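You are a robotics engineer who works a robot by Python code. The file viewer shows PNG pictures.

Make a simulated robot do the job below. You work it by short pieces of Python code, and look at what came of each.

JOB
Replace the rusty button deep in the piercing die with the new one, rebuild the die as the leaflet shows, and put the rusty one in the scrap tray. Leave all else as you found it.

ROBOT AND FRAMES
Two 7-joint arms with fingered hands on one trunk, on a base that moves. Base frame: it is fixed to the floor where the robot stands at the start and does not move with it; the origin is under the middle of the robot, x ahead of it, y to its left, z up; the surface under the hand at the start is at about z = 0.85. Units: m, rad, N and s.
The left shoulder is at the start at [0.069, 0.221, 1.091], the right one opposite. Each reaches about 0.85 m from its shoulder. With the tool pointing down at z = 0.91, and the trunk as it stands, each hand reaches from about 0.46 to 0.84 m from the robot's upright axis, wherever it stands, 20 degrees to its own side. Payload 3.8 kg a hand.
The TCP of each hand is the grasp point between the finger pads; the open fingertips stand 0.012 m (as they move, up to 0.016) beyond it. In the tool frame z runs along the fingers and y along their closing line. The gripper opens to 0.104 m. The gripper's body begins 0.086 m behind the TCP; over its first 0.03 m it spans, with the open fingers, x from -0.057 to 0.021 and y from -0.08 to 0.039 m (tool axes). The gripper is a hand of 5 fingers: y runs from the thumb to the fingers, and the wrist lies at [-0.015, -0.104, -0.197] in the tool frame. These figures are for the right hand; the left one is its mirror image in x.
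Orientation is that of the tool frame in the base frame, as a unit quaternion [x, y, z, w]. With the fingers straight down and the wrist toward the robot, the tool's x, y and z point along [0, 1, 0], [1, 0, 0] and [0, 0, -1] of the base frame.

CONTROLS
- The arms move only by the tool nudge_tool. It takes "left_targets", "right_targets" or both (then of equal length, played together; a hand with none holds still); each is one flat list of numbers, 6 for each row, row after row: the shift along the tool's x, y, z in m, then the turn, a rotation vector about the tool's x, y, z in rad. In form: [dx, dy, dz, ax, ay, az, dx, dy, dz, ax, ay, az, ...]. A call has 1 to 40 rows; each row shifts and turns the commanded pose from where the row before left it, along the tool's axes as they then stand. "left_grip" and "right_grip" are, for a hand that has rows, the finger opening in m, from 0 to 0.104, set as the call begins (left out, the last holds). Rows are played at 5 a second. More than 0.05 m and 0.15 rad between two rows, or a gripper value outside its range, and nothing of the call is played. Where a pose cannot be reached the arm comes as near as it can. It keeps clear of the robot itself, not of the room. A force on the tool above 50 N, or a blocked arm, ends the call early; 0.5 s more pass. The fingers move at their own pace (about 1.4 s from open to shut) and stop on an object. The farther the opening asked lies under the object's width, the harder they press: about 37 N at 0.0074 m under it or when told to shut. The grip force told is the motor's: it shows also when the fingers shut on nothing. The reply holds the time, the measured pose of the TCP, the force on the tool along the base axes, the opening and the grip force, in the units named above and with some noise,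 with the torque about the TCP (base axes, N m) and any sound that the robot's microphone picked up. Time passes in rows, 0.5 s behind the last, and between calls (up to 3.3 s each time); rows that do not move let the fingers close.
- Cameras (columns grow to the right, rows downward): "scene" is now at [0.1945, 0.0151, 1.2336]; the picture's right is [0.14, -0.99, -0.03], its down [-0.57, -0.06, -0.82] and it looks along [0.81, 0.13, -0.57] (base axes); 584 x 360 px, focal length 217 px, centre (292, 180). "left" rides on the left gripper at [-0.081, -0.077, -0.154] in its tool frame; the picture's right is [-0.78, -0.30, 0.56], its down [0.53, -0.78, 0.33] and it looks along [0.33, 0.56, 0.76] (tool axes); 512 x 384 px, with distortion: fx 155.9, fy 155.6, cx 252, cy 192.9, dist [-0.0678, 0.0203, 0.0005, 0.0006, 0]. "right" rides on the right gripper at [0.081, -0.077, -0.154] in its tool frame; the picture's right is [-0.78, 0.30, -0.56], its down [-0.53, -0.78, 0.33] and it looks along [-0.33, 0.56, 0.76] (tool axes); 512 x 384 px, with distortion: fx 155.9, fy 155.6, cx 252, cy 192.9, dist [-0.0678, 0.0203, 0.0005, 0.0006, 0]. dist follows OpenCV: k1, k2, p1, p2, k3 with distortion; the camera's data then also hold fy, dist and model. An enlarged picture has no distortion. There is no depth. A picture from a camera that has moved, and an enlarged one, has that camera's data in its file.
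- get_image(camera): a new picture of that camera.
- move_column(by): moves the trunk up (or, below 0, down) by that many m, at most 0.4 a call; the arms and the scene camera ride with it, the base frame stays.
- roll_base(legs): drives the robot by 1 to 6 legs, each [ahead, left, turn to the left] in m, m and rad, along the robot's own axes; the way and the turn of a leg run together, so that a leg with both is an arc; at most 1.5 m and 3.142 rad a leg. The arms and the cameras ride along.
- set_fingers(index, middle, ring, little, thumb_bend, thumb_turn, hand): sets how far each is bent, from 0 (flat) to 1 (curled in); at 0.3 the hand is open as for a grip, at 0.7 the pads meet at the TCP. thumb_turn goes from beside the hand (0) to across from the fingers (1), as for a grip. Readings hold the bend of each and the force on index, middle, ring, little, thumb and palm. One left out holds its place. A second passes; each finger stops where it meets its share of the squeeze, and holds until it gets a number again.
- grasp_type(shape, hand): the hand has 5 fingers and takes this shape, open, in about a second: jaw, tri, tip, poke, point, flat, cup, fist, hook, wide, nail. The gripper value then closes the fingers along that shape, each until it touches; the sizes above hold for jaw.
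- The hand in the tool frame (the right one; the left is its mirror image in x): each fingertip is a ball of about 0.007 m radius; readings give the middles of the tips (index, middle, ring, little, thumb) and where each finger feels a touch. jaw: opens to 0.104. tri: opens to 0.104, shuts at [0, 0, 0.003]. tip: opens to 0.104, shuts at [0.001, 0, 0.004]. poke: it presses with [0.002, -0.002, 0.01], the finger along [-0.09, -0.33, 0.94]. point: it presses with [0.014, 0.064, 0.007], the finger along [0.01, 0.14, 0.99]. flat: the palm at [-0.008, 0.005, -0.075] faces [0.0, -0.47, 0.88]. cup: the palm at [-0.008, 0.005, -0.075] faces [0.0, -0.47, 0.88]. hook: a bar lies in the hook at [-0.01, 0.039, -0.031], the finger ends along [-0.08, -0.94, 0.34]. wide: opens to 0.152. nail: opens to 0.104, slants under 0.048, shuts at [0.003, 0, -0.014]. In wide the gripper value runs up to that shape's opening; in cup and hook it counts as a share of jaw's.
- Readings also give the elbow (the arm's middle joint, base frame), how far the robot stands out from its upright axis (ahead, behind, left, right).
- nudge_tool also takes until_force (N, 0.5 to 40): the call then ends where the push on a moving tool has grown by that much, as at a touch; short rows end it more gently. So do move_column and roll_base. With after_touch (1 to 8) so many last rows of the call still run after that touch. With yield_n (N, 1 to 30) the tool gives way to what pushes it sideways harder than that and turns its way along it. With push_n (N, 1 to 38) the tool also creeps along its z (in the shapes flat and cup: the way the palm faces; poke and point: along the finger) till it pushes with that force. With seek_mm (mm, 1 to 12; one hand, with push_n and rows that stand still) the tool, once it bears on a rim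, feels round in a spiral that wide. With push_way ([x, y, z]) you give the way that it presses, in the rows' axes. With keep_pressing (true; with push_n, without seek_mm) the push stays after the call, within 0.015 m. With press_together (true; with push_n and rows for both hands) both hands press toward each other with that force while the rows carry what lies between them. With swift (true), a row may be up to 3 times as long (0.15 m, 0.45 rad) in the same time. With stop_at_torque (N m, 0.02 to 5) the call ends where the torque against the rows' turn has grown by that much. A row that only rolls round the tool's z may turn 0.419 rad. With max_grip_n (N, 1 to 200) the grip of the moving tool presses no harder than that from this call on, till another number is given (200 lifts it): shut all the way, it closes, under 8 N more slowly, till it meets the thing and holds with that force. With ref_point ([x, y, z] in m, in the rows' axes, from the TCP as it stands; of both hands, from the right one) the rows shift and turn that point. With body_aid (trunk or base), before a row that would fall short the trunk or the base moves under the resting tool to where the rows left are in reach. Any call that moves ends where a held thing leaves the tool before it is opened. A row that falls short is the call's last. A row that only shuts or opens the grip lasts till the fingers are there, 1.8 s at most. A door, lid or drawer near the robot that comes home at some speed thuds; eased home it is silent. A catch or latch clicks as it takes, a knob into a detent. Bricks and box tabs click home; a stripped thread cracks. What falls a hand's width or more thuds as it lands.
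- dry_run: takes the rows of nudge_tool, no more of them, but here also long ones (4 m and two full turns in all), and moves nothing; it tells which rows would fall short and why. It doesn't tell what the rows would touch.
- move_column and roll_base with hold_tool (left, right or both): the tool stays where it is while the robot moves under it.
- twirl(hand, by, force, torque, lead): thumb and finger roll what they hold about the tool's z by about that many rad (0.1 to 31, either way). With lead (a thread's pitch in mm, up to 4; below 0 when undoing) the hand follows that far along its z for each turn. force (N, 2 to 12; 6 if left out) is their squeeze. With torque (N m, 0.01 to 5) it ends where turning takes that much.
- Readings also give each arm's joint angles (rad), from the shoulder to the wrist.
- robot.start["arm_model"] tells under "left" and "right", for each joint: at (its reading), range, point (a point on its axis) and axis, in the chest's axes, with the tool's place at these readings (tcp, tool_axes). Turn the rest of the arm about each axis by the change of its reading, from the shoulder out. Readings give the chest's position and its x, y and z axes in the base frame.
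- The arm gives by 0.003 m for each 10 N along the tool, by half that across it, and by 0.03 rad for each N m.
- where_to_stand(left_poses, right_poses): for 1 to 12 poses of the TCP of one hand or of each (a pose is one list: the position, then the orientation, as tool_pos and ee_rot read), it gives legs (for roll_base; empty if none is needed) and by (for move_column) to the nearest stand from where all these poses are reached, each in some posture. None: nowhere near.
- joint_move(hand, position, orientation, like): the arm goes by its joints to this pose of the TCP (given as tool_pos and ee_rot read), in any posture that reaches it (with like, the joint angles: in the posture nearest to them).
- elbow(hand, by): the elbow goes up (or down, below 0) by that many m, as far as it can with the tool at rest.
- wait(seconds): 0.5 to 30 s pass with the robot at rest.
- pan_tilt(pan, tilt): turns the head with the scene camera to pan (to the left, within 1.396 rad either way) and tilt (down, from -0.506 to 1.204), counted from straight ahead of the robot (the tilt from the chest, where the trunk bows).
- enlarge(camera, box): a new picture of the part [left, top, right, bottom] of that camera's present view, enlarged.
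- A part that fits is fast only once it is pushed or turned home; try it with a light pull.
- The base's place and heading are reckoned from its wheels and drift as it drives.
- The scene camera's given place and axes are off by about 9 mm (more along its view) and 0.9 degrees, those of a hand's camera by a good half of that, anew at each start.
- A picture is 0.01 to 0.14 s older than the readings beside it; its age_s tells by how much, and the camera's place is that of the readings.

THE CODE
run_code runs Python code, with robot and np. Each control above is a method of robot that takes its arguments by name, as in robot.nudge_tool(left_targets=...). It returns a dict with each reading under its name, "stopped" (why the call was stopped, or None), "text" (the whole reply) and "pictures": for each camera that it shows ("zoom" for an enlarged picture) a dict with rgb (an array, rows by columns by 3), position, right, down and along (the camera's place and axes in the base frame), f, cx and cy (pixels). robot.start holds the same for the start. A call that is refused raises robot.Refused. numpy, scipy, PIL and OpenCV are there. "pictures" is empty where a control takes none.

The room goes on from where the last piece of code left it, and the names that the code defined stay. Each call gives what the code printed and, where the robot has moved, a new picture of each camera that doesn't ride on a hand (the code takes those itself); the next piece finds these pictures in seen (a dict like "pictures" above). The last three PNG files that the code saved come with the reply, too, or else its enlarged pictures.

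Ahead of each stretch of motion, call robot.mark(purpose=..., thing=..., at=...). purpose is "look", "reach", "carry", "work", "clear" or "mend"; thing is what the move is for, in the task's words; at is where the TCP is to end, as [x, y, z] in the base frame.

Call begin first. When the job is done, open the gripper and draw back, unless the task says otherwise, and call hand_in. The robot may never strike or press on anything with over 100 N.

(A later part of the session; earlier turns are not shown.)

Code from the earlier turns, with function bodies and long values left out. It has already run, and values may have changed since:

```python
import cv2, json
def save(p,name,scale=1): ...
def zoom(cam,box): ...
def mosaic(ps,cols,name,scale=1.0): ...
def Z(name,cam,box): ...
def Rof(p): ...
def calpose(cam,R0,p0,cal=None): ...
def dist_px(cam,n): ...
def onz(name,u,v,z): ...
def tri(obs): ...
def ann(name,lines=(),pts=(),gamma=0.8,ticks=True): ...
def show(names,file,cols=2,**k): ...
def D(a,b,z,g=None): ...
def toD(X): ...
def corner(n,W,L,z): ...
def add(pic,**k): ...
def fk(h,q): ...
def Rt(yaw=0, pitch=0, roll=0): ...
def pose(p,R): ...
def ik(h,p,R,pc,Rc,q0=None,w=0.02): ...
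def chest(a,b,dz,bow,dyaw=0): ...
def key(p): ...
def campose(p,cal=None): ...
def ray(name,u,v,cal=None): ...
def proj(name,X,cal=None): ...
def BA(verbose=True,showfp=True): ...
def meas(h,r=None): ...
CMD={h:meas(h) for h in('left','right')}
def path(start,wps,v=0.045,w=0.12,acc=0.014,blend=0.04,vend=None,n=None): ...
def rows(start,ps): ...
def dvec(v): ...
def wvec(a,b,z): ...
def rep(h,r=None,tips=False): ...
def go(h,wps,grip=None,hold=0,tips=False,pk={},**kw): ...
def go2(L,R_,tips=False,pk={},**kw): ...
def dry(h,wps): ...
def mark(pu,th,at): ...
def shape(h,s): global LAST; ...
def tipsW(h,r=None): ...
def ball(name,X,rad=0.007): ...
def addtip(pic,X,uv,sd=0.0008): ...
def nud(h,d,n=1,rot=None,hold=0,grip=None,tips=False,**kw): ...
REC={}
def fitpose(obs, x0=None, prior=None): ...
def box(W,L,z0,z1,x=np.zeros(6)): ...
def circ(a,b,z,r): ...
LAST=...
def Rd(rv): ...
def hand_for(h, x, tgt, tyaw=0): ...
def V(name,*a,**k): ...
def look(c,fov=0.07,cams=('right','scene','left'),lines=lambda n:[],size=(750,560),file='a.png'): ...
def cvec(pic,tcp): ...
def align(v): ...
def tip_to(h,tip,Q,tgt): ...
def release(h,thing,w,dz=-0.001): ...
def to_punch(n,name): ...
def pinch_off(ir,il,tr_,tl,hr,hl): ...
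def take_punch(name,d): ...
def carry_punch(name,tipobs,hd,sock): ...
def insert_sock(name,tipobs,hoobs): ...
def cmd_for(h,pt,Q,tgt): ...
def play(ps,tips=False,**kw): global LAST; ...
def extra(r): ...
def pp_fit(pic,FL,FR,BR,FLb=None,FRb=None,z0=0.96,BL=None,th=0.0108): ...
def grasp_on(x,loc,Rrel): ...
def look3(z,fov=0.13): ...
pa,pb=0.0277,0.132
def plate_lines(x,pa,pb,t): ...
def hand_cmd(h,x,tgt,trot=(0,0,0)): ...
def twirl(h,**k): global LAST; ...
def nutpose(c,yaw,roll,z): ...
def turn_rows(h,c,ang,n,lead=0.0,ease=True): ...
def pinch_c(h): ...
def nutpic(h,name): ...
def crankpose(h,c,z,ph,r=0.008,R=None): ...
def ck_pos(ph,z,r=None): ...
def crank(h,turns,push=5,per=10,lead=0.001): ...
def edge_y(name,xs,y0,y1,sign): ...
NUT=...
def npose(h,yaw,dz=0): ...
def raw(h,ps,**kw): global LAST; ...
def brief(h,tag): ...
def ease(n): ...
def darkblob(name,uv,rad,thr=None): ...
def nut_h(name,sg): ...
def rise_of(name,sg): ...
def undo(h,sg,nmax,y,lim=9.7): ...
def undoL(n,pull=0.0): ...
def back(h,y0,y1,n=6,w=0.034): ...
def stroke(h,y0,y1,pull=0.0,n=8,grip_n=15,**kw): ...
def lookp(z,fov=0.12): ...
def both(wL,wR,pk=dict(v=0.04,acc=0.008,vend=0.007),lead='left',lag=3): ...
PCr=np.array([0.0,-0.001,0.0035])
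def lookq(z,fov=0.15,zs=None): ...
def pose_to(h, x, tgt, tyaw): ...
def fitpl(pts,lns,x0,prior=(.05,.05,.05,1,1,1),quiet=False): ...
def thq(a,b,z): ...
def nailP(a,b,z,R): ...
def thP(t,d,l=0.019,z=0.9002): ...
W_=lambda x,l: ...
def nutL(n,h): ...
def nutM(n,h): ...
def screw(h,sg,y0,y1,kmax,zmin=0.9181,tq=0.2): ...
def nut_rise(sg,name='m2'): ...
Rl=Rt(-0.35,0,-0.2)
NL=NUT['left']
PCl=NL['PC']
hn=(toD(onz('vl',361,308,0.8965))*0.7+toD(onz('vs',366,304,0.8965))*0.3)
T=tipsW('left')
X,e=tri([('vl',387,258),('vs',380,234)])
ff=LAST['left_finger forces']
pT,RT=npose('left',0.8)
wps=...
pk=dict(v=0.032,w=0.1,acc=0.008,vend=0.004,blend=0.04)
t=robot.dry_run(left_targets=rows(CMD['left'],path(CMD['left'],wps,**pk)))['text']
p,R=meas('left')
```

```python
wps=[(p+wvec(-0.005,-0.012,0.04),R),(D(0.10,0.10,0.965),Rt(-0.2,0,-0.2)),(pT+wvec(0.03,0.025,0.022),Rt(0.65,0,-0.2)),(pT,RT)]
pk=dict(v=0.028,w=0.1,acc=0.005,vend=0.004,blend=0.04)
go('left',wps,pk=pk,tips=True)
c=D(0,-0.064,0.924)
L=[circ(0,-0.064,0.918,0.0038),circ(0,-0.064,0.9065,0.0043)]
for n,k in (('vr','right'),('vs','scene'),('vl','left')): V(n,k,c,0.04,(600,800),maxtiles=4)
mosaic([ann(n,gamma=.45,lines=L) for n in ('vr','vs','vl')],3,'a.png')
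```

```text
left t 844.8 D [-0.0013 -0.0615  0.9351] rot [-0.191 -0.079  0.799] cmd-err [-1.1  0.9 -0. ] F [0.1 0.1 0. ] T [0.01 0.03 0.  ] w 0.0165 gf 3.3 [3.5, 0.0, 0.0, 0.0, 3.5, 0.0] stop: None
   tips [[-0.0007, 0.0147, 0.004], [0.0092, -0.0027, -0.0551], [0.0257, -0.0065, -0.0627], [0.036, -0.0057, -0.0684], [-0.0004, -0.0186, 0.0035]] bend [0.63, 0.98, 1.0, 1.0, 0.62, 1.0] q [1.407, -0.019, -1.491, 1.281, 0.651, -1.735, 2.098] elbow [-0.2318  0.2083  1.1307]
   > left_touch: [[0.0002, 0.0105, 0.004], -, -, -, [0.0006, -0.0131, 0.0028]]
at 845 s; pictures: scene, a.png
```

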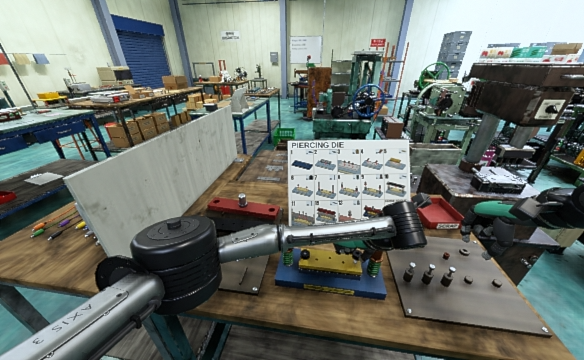

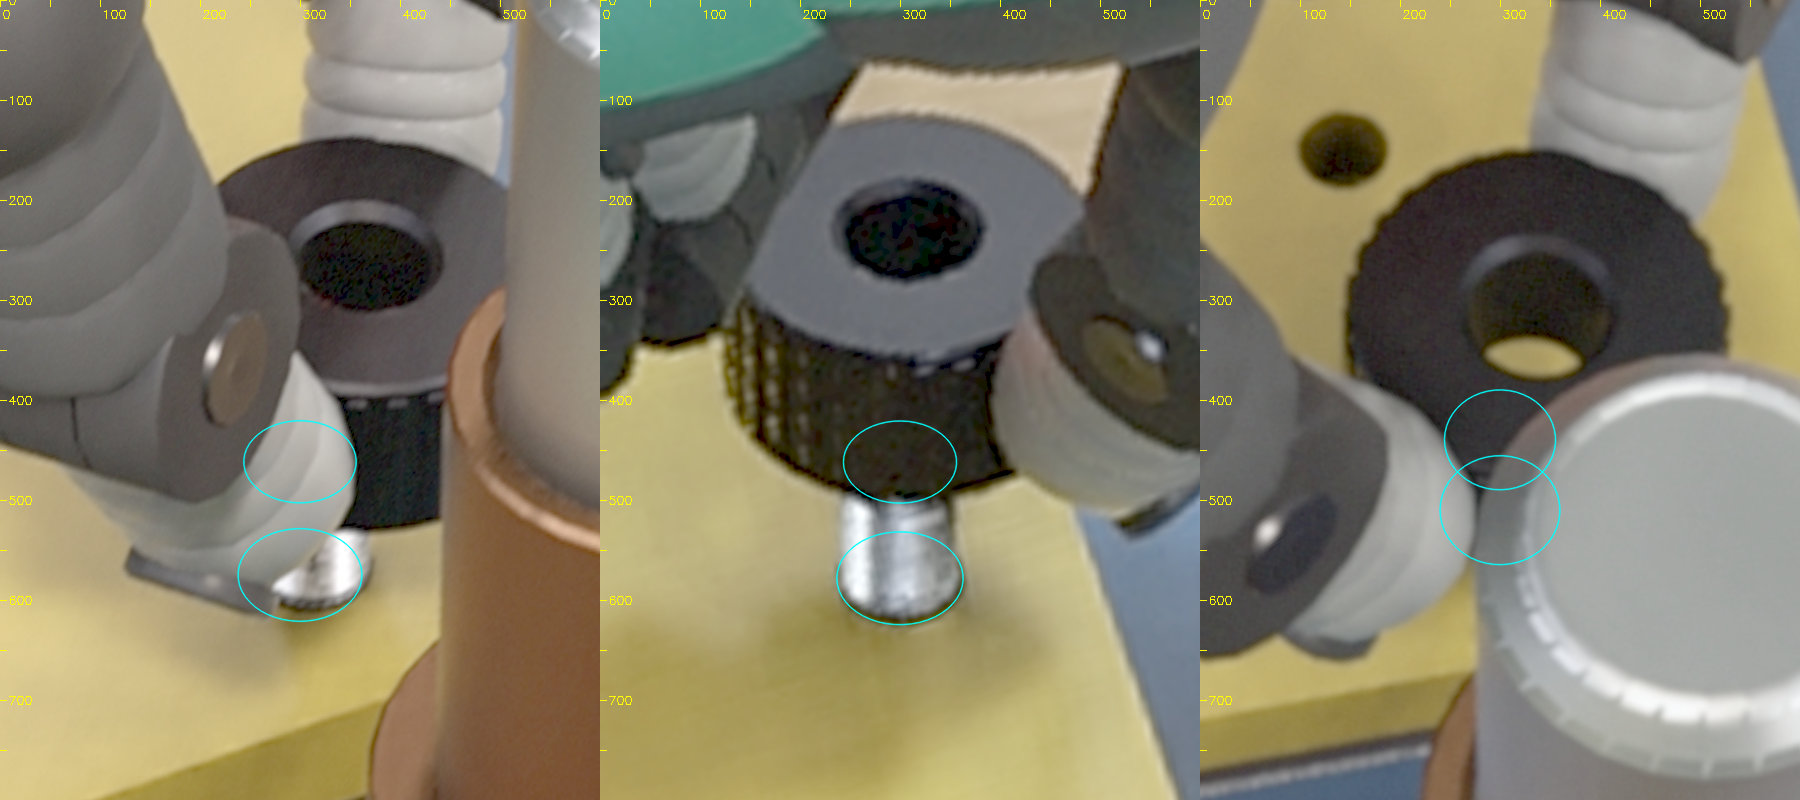

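```python
OFF={'vr':np.array([12,-9]),'vs':np.array([-2,1]),'vl':np.array([0,0])}
X,e=tri([('vr',*(np.array([367,256])-OFF['vr'])),('vs',*(np.array([309,228])-OFF['vs']))]); h=toD(X); print(h,e)
p,R=meas('left'); print('in tool',R.T@(X-p))
nud('left',tuple(np.array([0,-0.064,0.9325])-h),3)
for n,k in (('vr','right'),('vs','scene'),('vl','left')): V(n,k,c,0.04,(600,800),maxtiles=4)
def nutM(n,h):
    im=ann(n,gamma=.4)
    for z,r in ((0,0.0118),(-0.013,0.012),(0,0.0052)):
        q=proj(n,circ(h[0],h[1],h[2]+z,r))+OFF[n]-.5; cv2.polylines(im,[np.round(q*16).astype(np.int32)],False,(0,255,255),1,cv2.LINE_AA,4)
    return im
mosaic([nutM(n,np.array([0,-0.064,0.9325])) for n in ('vr','vs','vl')],3,'a.png')
```

```text
[ 0.0032 -0.0656  0.9368] [0. 0.]
in tool [-0.0062  0.0002 -0.0004]
left t 845.7 D [-0.0036 -0.0601  0.9322] rot [-0.194 -0.08   0.799] cmd-err [0.2 0.4 1.3] F [ 0.3 -0.3 -0.8] T [ 0.03 -0.01  0.01] w 0.0165 gf 3.5 [3.5, 0.1, 0.0, 0.1, 3.6, 0.0] stop: None
   > left_touch: [[-0.0003, 0.0106, 0.0045], -, -, -, [-0.0008, -0.0134, 0.0035]]
at 846 s; pictures: scene, a.png
```

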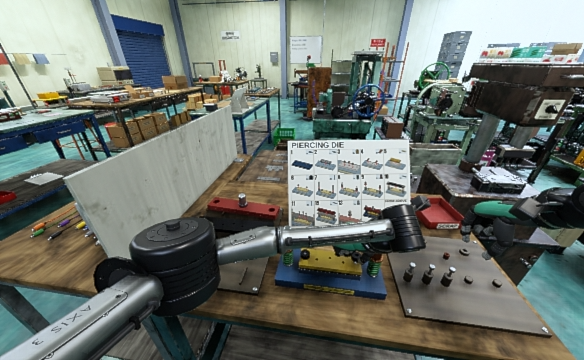

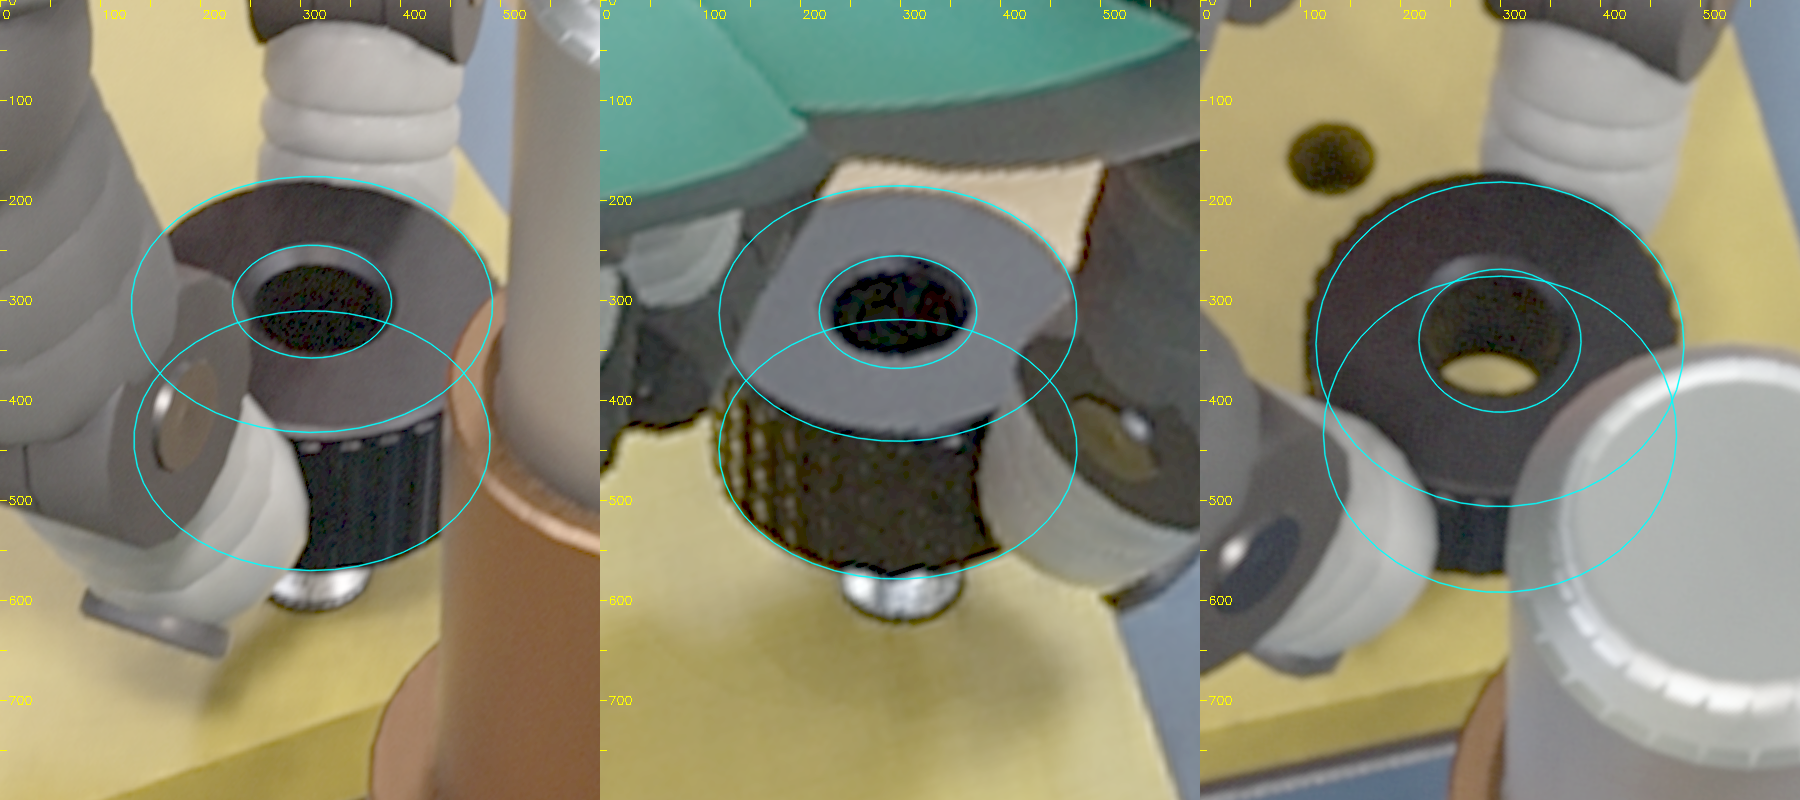

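```python
p,R=CMD['left']
zs=[0,-0.001,-0.002,-0.0035,-0.005,-0.0065,-0.008,-0.0095,-0.0105]
mark('carry','knurled nut onto the right stud',p+[0,0,-0.0075])
play({'left':[(p+wvec(-0.0006,-0.0003,z),R) for z in zs]},until_force=3.0,tips=True)
for n,k in (('vr','right'),('vs','scene'),('vl','left')): V(n,k,c,0.04,(600,800),maxtiles=4)
mosaic([nutM(n,np.array([0,-0.064,0.925])) for n in ('vr','vs','vl')],3,'a.png')
```

```text
left t 848.2 D [-0.0034 -0.0601  0.9241] rot [-0.194 -0.08   0.799] cmd-err [0.9 0.6 3.3] F [1.4 1.3 1.3] T [0.01 0.03 0.01] w 0.0177 gf 6.0 [6.2, 0.1, 0.0, 0.0, 5.5, 0.1] stop: stopped in row 9 (left hand): the force on the tool changed by as much as was asked; the commanded pose now lies on the row's line, as far along as the tool got
   tips [[0.0, 0.0142, 0.0039], [0.0091, -0.0027, -0.0576], [0.0254, -0.0056, -0.0639], [0.0376, -0.0053, -0.0694], [0.0001, -0.0184, 0.0029]] bend [0.63, 1.0, 1.0, 1.0, 0.62, 1.0] q [1.401, -0.012, -1.518, 1.288, 0.656, -1.717, 2.122] elbow [-0.2316  0.2116  1.1279]
   > left_touch: [[-0.0005, 0.0093, 0.0037], -, -, -, [0.0007, -0.0124, 0.003]]
at 848 s; pictures: scene, a.png
```

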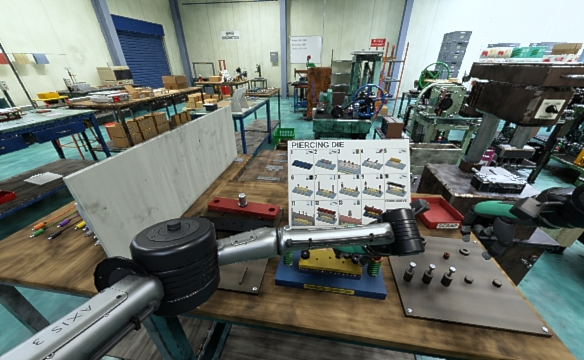

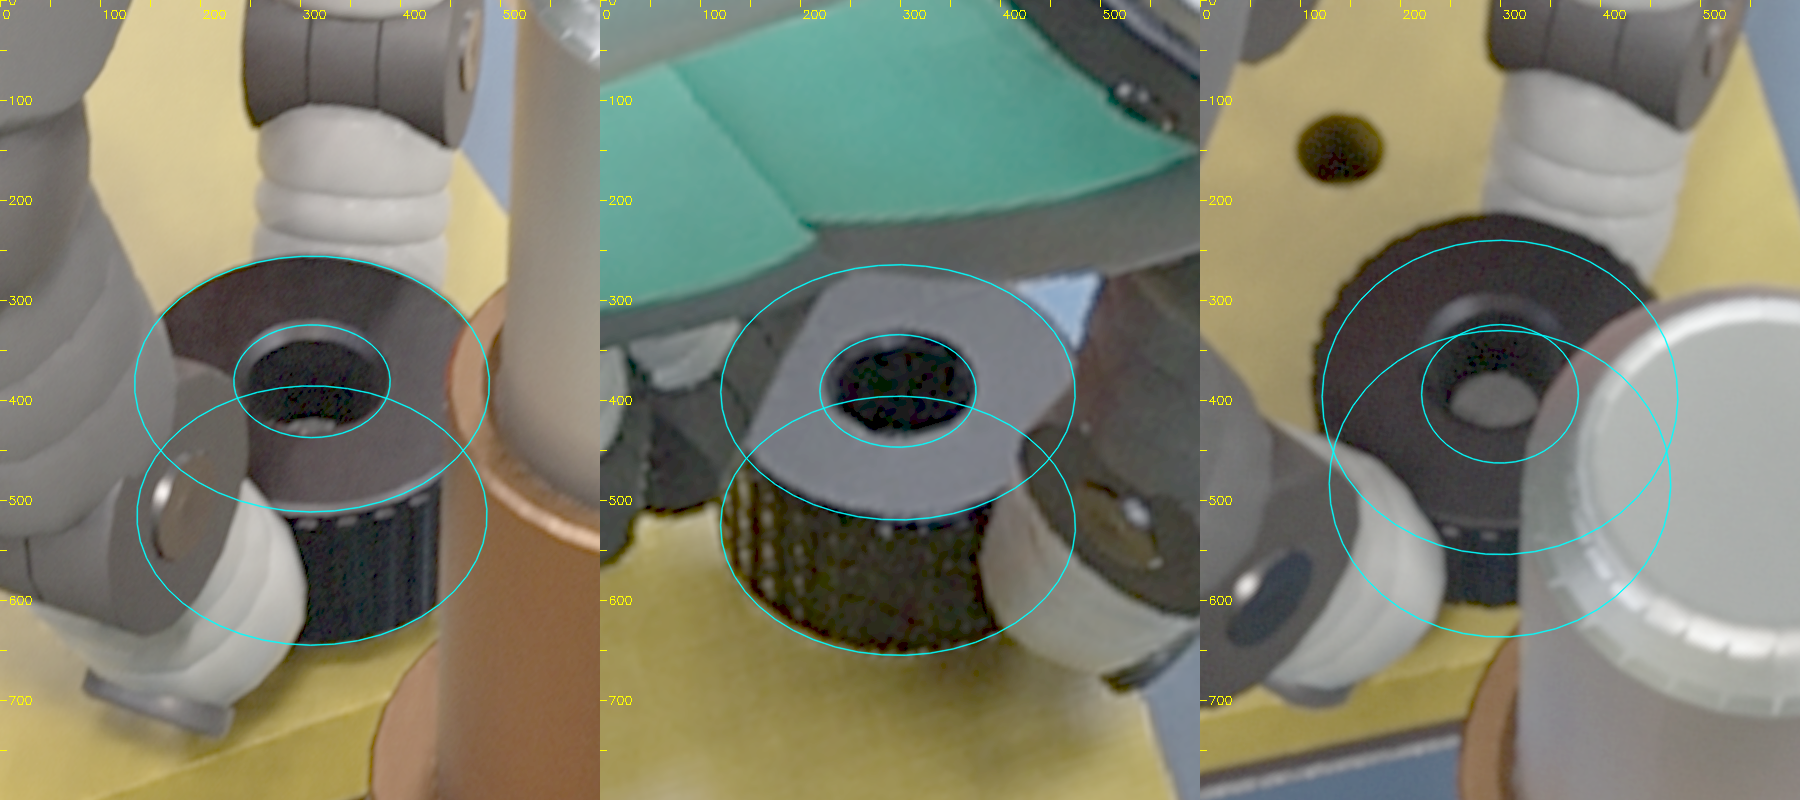

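```python
N=NL; p,R=meas('left'); CMD['left']=(p,R)
N['PC']=np.array([-0.0015,-0.0005,0.0035]); cc=toD(p+R@N['PC']); print(cc); N['c']=np.array([-0.002,-0.063]); N['z']=cc[2]-0.0005; N['turned']=0.0
mark('work','screw the knurled nut down the right stud',npose('left',-1.0)[0])
r=stroke('left',0.8,-1.0,n=12,grip_n=12,stop_at_torque=0.2)
print('   rise %.2f'%nut_rise(-1))
def screw2(h,sg,y0,y1,kmax,rs,zmin=0.9178,tq=0.2):
    N=NUT[h]
    for k in range(kmax):
        N['z']=max(N['z'],zmin)
        r=back(h,y1,y0)
        if r['stopped']: return 'back stopped'
        r=stroke(h,y0,y1,n=8 if rs>0.9 else 12,grip_n=15,stop_at_torque=tq)
        m=nut_rise(sg); rs=m if abs(m-(rs-0.36))<0.8 else rs-0.36; print('   rise %.2f'%m)
        if r['stopped']: return r['stopped']
if not r['stopped']: print(screw2('left',-1,0.8,-1.0,3,5.0))
mosaic([ann('m2',gamma=.6)],1,'a.png')
```

```text
[-0.0022 -0.062   0.921 ]
turn t 851.3 yaw -1.01 err [ 0.7 -0.1  0.6] F [ 3.2 -0.3 -0.4] Tz 0.07 w 0.017 ff 12.0 10.0  []
   rise 4.75
back t 854.0 yaw 0.80 err [-1.8 -0.8 -0.4] F [ 0.   0.6 -0.1] Tz 0.02 w 0.0359 ff 0.1 0.1  []
turn t 857.4 yaw -1.00 err [ 3.3  0.8 -1.2] F [ 4.1  0.6 -1.1] Tz 0.05 w 0.0193 ff 13.6 12.6  []
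   rise 4.27
back t 860.5 yaw 0.79 err [-1.3 -0.6  0.4] F [ 0.4 -0.5  0.5] Tz 0.00 w 0.033 ff 0.0 0.0  []
turn t 863.7 yaw -1.01 err [1.9 0.7 1.6] F [ 2.8  1.5 -0.7] Tz 0.05 w 0.019 ff 9.5 7.7  []
   rise 4.15
back t 866.4 yaw 0.79 err [ 0.2  1.2 -0.7] F [-0.5 -0.6 -0.1] Tz -0.02 w 0.0368 ff 0.0 0.0  []
turn t 869.7 yaw -1.01 err [ 2.6 -1.4 -1.4] F [2.5 0.8 0.7] Tz 0.04 w 0.0179 ff 13.8 13.9  []
   rise 3.60
None
at 870 s; pictures: scene, a.png
```

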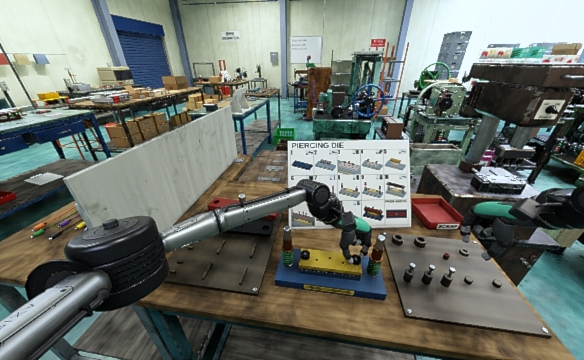

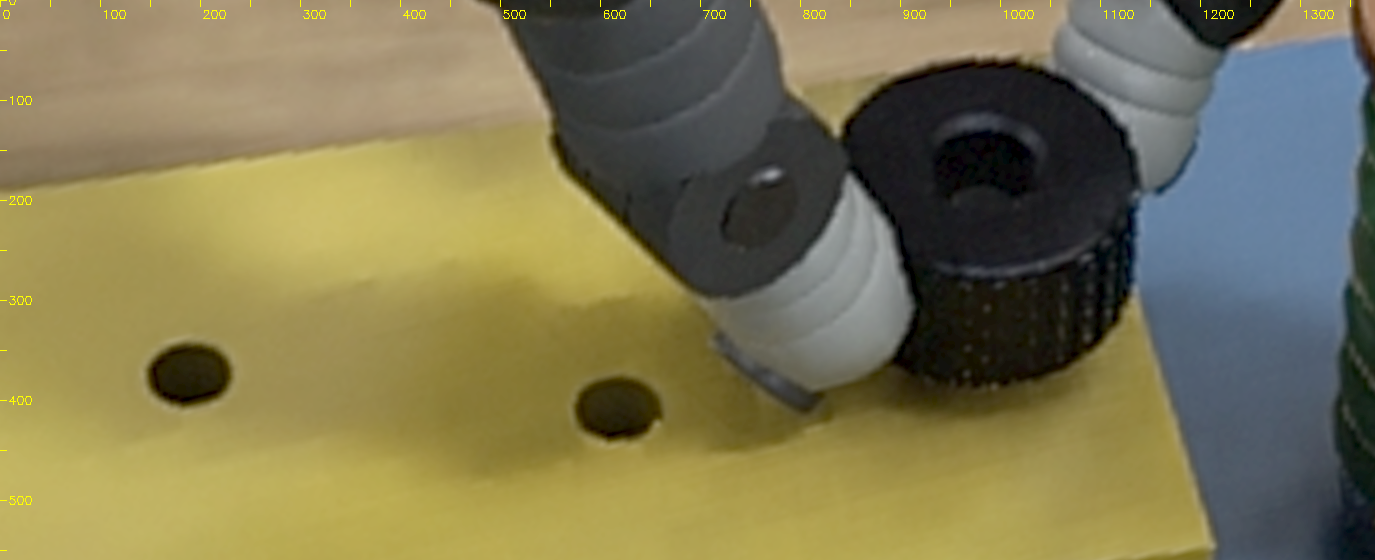

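```python
N['PC']=N['PC']+[-0.0011,0.0003,0]; N['c']=N['c']+[0.001,-0.0006]
print(screw2('left',-1,0.8,-1.0,13,3.6))
mosaic([ann('m2',gamma=.6)],1,'a.png')
```

```text
back t 872.4 yaw 0.80 err [-0.5 -0.9 -0.1] F [-0.9 -0.2 -0.6] Tz 0.04 w 0.0334 ff 0.1 0.0  []
turn t 875.2 yaw -1.00 err [-0.7 -0.8 -0. ] F [ 0.  -2.7 -0.1] Tz 0.04 w 0.0156 ff 14.8 12.7  []
   rise 3.37
back t 877.9 yaw 0.80 err [ 0.2 -1.2  0.2] F [-0.3  0.2  0.1] Tz 0.01 w 0.0351 ff 0.0 0.0  []
turn t 881.0 yaw -1.01 err [ 1.3 -0.4  0.3] F [ 1.3 -0.6 -0.1] Tz 0.02 w 0.018 ff 12.9 12.1  []
   rise 2.96
back t 883.7 yaw 0.80 err [ 1.   1.2 -0.4] F [0.2 0.5 0.2] Tz -0.02 w 0.0353 ff 0.0 0.1  []
turn t 887.0 yaw -1.00 err [ 2.4 -0.4 -1.3] F [2.5 0.4 0.1] Tz 0.01 w 0.0161 ff 13.7 11.6  []
   rise 2.50
back t 889.7 yaw 0.79 err [ 0.9 -0.1 -1.3] F [ 0.4  0.3 -0.5] Tz 0.01 w 0.0356 ff 0.1 0.0  []
turn t 893.2 yaw -1.00 err [ 0.7 -0.9 -0.3] F [ 1.3 -2.3 -0.5] Tz 0.03 w 0.0159 ff 14.8 12.4  []
   rise 2.62
back t 896.0 yaw 0.79 err [-0.4 -0.5  0.7] F [ 0.   0.3 -0.3] Tz -0.04 w 0.0348 ff 0.0 0.0  []
turn t 899.2 yaw -1.00 err [-0.1  0.2 -0.3] F [0.4 0.2 1. ] Tz 0.01 w 0.0166 ff 14.1 13.9  []
   rise 2.37
back t 901.9 yaw 0.80 err [-0.6  0.6 -0.1] F [ 0.2 -0.7 -0.1] Tz -0.01 w 0.0347 ff 0.0 0.0  []
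turn t 905.1 yaw -1.00 err [-0.3 -0.5  0.5] F [ 0.8 -2.4  0. ] Tz 0.01 w 0.0179 ff 14.9 13.2  []
   rise 1.66
back t 908.0 yaw 0.80 err [-0.4  1.7 -0.3] F [ 0.1 -0.2  0.8] Tz 0.03 w 0.0362 ff 0.0 0.0  []
turn t 911.4 yaw -1.01 err [ 0.9 -0.9 -0.2] F [ 2.6  1.5 -0.7] Tz -0.08 w 0.0176 ff 12.6 13.4  []
   rise 1.29
back t 914.1 yaw 0.79 err [-0.2 -0.3  0.7] F [ 0.   0.3 -0.1] Tz -0.01 w 0.0346 ff 0.0 0.1  []
turn t 917.8 yaw -1.00 err [ 0.5 -0.9 -0.8] F [ 0.2 -3.4  0.3] Tz -0.01 w 0.016 ff 15.6 13.1  []
   rise 0.90
back t 921.2 yaw 0.80 err [ 0.8 -0.  -0.7] F [ 0.3 -0.1  0.6] Tz 0.03 w 0.0348 ff 0.1 0.1  []
turn t 925.6 yaw -1.00 err [-0.2 -1.  -0.6] F [ 0.  -1.1 -0.9] Tz 0.08 w 0.0155 ff 14.1 13.0  []
   rise 0.64
back t 928.4 yaw 0.79 err [0.4 0.9 1.1] F [ 0.2  0.4 -1.1] Tz 0.04 w 0.0331 ff 0.0 0.0  []
turn t 932.3 yaw -1.01 err [0.9 1.  0.9] F [2.4 3.4 0.2] Tz 0.07 w 0.0174 ff 12.2 12.8  []
   rise 0.47
back t 935.1 yaw 0.80 err [-1.   1.  -0.1] F [-0.  -0.9 -0.3] Tz -0.03 w 0.0341 ff 0.1 0.1  []
STOP stopped in row 10 (left hand): the torque grew by the amount asked; the commanded pose is now the measured one
turn t 939.5 yaw -0.53 err [0. 0. 0.] F [1.1 2.9 0.6] Tz 0.18 w 0.0163 ff 16.1 14.0  []
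   rise -1.27
stopped in row 10 (left hand): the torque grew by the amount asked; the commanded pose is now the measured one
at 940 s; pictures: scene, a.png
```

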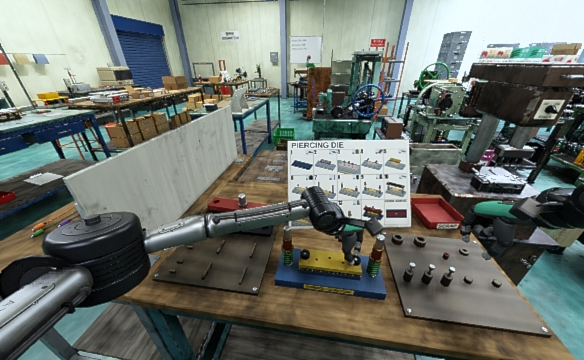

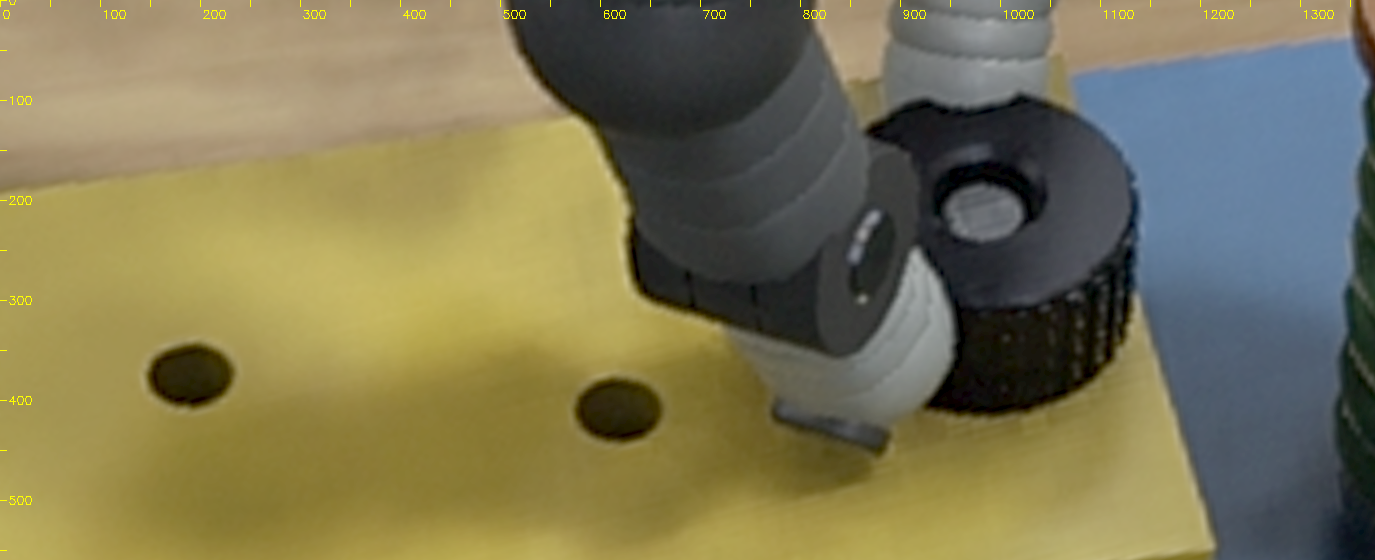

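```python
CMD['left']=meas('left')
release('left','knurled nut on the right stud',0.034,dz=0.0)
xp=REC['pp_rest'].copy()
mark('reach','punch plate on its rest',D(xp[0]+0.0015,xp[1],0.8817))
p,R=CMD['left']
go('left',[(p+wvec(0,0.004,0.045),R),(D(0.095,0.03,0.985),Rt(-0.35,0,-0.1)),(D(0.11,0.20,0.98),Rt(-0.1)),(D(xp[0]+0.0015,xp[1],0.945),Rt(0))],pk=dict(v=0.04,acc=0.007,vend=0.007,blend=0.04))
shape('left','tri')
print(pa,pb,PCr, nut_rise(-1), nut_rise(1))
V('w','scene',D(*xp[:3]),0.3,(1500,700),maxtiles=6); V('vl','left',D(xp[0],xp[1]-0.03,xp[2]),0.24,(1500,900),maxtiles=8)
mosaic([ann(n,gamma=.55,lines=box(pa,pb,-0.0108,0,xp)) for n in ('w','vl')],1,'a.png')
```

```text
left t 941.3 D [ 0.0025 -0.0571  0.921 ] rot [-0.181  0.052 -0.533] cmd-err [-0.  -0.5  1.5] F [-0.1 -0.8 -0.6] T [ 0.   -0.01  0.01] w 0.0356 gf 0.1 [0.1, 0.0, 0.0, 0.0, 0.0, 0.1] stop: None
   > left_mean force: [0.42, 0.84, 0.32]
   > right_mean force: [0.04, -0.23, -0.04]
left t 945.2 D [0.1213 0.312  0.944 ] rot [-0.01   0.003 -0.011] cmd-err [ 0.7 -1.7 -1. ] F [ 1.2  0.7 -0.3] T [-0.06  0.02  0.01] w 0.0351 gf 0.1 [0.1, 0.1, 0.0, 0.0, 0.0, 0.1] stop: None
left t 946.1 D [0.1212 0.312  0.9439] rot [-0.01   0.003 -0.008] cmd-err [ 0.3 -1.1 -0.8] F [ 1.1 -0.6  0.2] T [ 0.02 -0.04 -0.01] w 0.0948 gf 0.0 [0.1, 0.0, 0.1, 0.1, 0.0, 0.0] stop: None
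   tips [[-0.0068, 0.0554, 0.0047], [0.0091, 0.0536, 0.0039], [0.0241, -0.0069, -0.0546], [0.0361, -0.0075, -0.0618], [0.0, -0.0589, 0.0015]] bend [0.32, 0.34, 0.95, 0.96, 0.34, 0.98] q [1.445, 0.798, -1.41, 1.213, 1.147, -0.937, 0.501] elbow [-0.2957  0.434   1.1627]
0.0277 0.132 [ 0.     -0.001   0.0035] 0.3780754454755745 0.29176565235878454
at 954 s; pictures: scene, a.png
```

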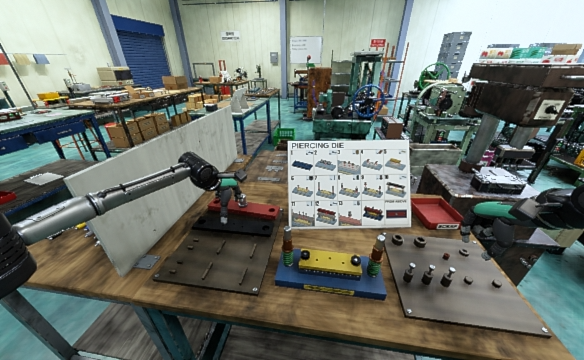

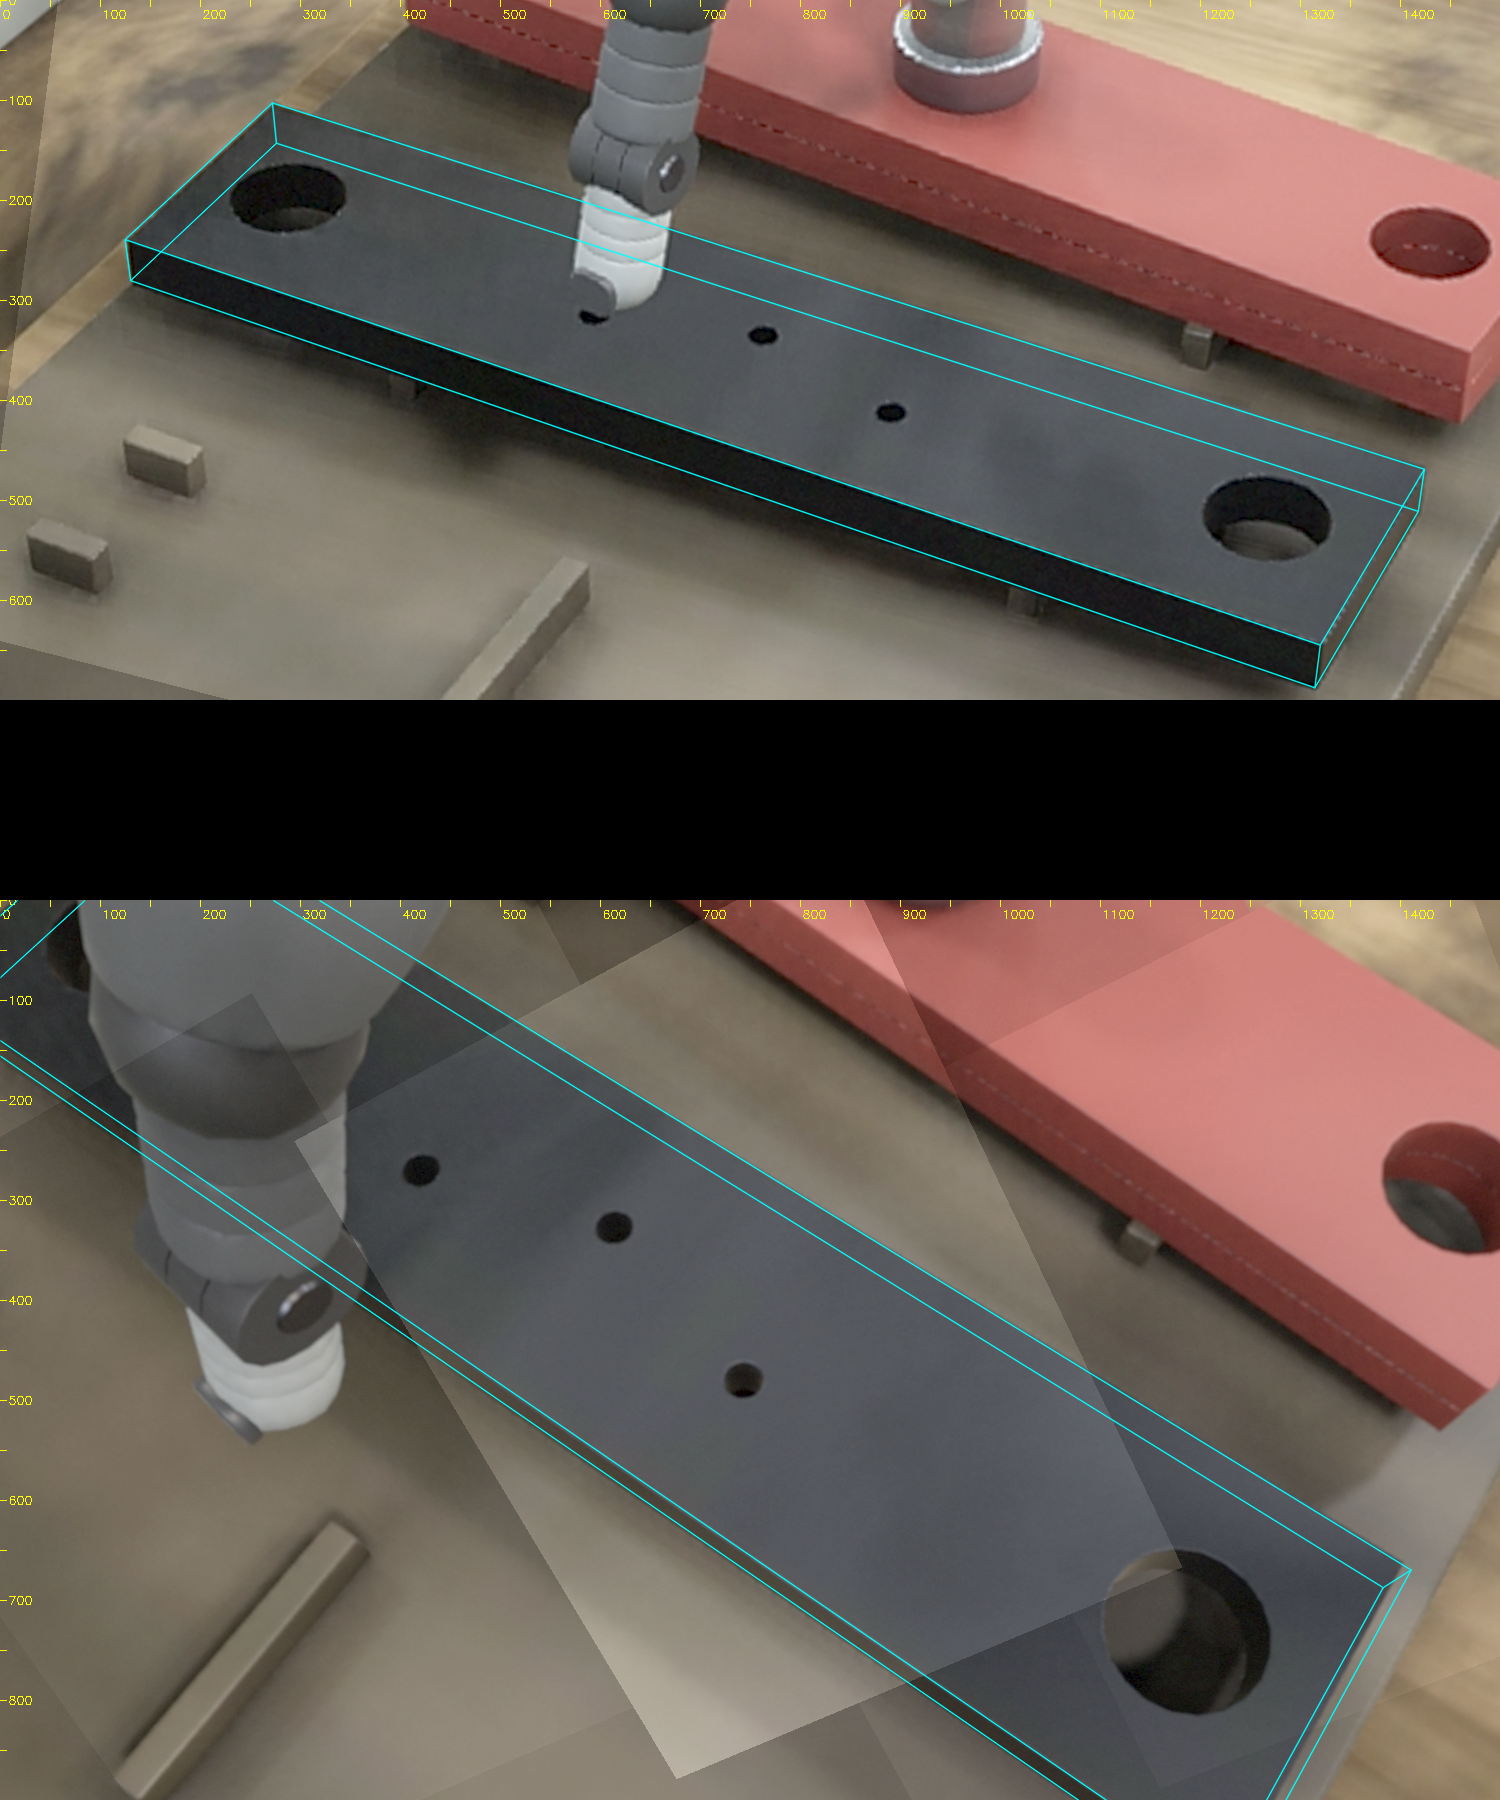

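```python
Rp=Rt(0.004)
go('left',[(D(0.1206,0.3142,0.905),Rp),(D(0.1206,0.3142,0.8815),Rp)],pk=dict(v=0.014,acc=0.004,vend=0.0025,blend=0.01),grip=0.066,tips=True)
T=tipsW('left'); print([toD(T[i]).round(4) for i in (0,1,4)])
V('w','scene',D(*xp[:3]),0.16,(1500,700),maxtiles=6); V('vl','left',D(xp[0],xp[1],xp[2]),0.16,(1500,900),maxtiles=8)
mosaic([ann(n,gamma=.55,lines=box(pa,pb,-0.0108,0,xp)+[np.array([D(xp[0]-0.04,xp[1],xp[2]-0.005),D(xp[0]+0.04,xp[1],xp[2]-0.005)])]) for n in ('w','vl')],1,'a.png')
```

```text
left t 958.4 D [0.122  0.3132 0.8806] rot [-0.002 -0.003 -0.001] cmd-err [ 1.4 -1.  -0.9] F [ 0.4  0.  -0.4] T [-0.03  0.01  0.02] w 0.0656 gf 0.0 [0.0, 0.0, 0.0, 0.1, 0.3, 0.0] stop: None
   tips [[-0.0091, 0.0397, 0.0037], [0.0091, 0.0409, 0.0042], [0.0241, -0.0069, -0.0546], [0.0366, -0.008, -0.0609], [-0.0001, -0.0412, 0.0029]] bend [0.44, 0.44, 0.95, 0.96, 0.46, 0.99] q [1.34, 0.754, -1.424, 1.145, 1.075, -0.824, 0.532] elbow [-0.2911  0.422   1.1316]
   > left_touch: [-, -, -, -, [0.0001, -0.0336, 0.0025]]
[array([0.1617, 0.3041, 0.877 ]), array([0.1629, 0.3223, 0.8765]), array([0.0808, 0.3132, 0.8776])]
at 958 s; pictures: scene, a.png
```

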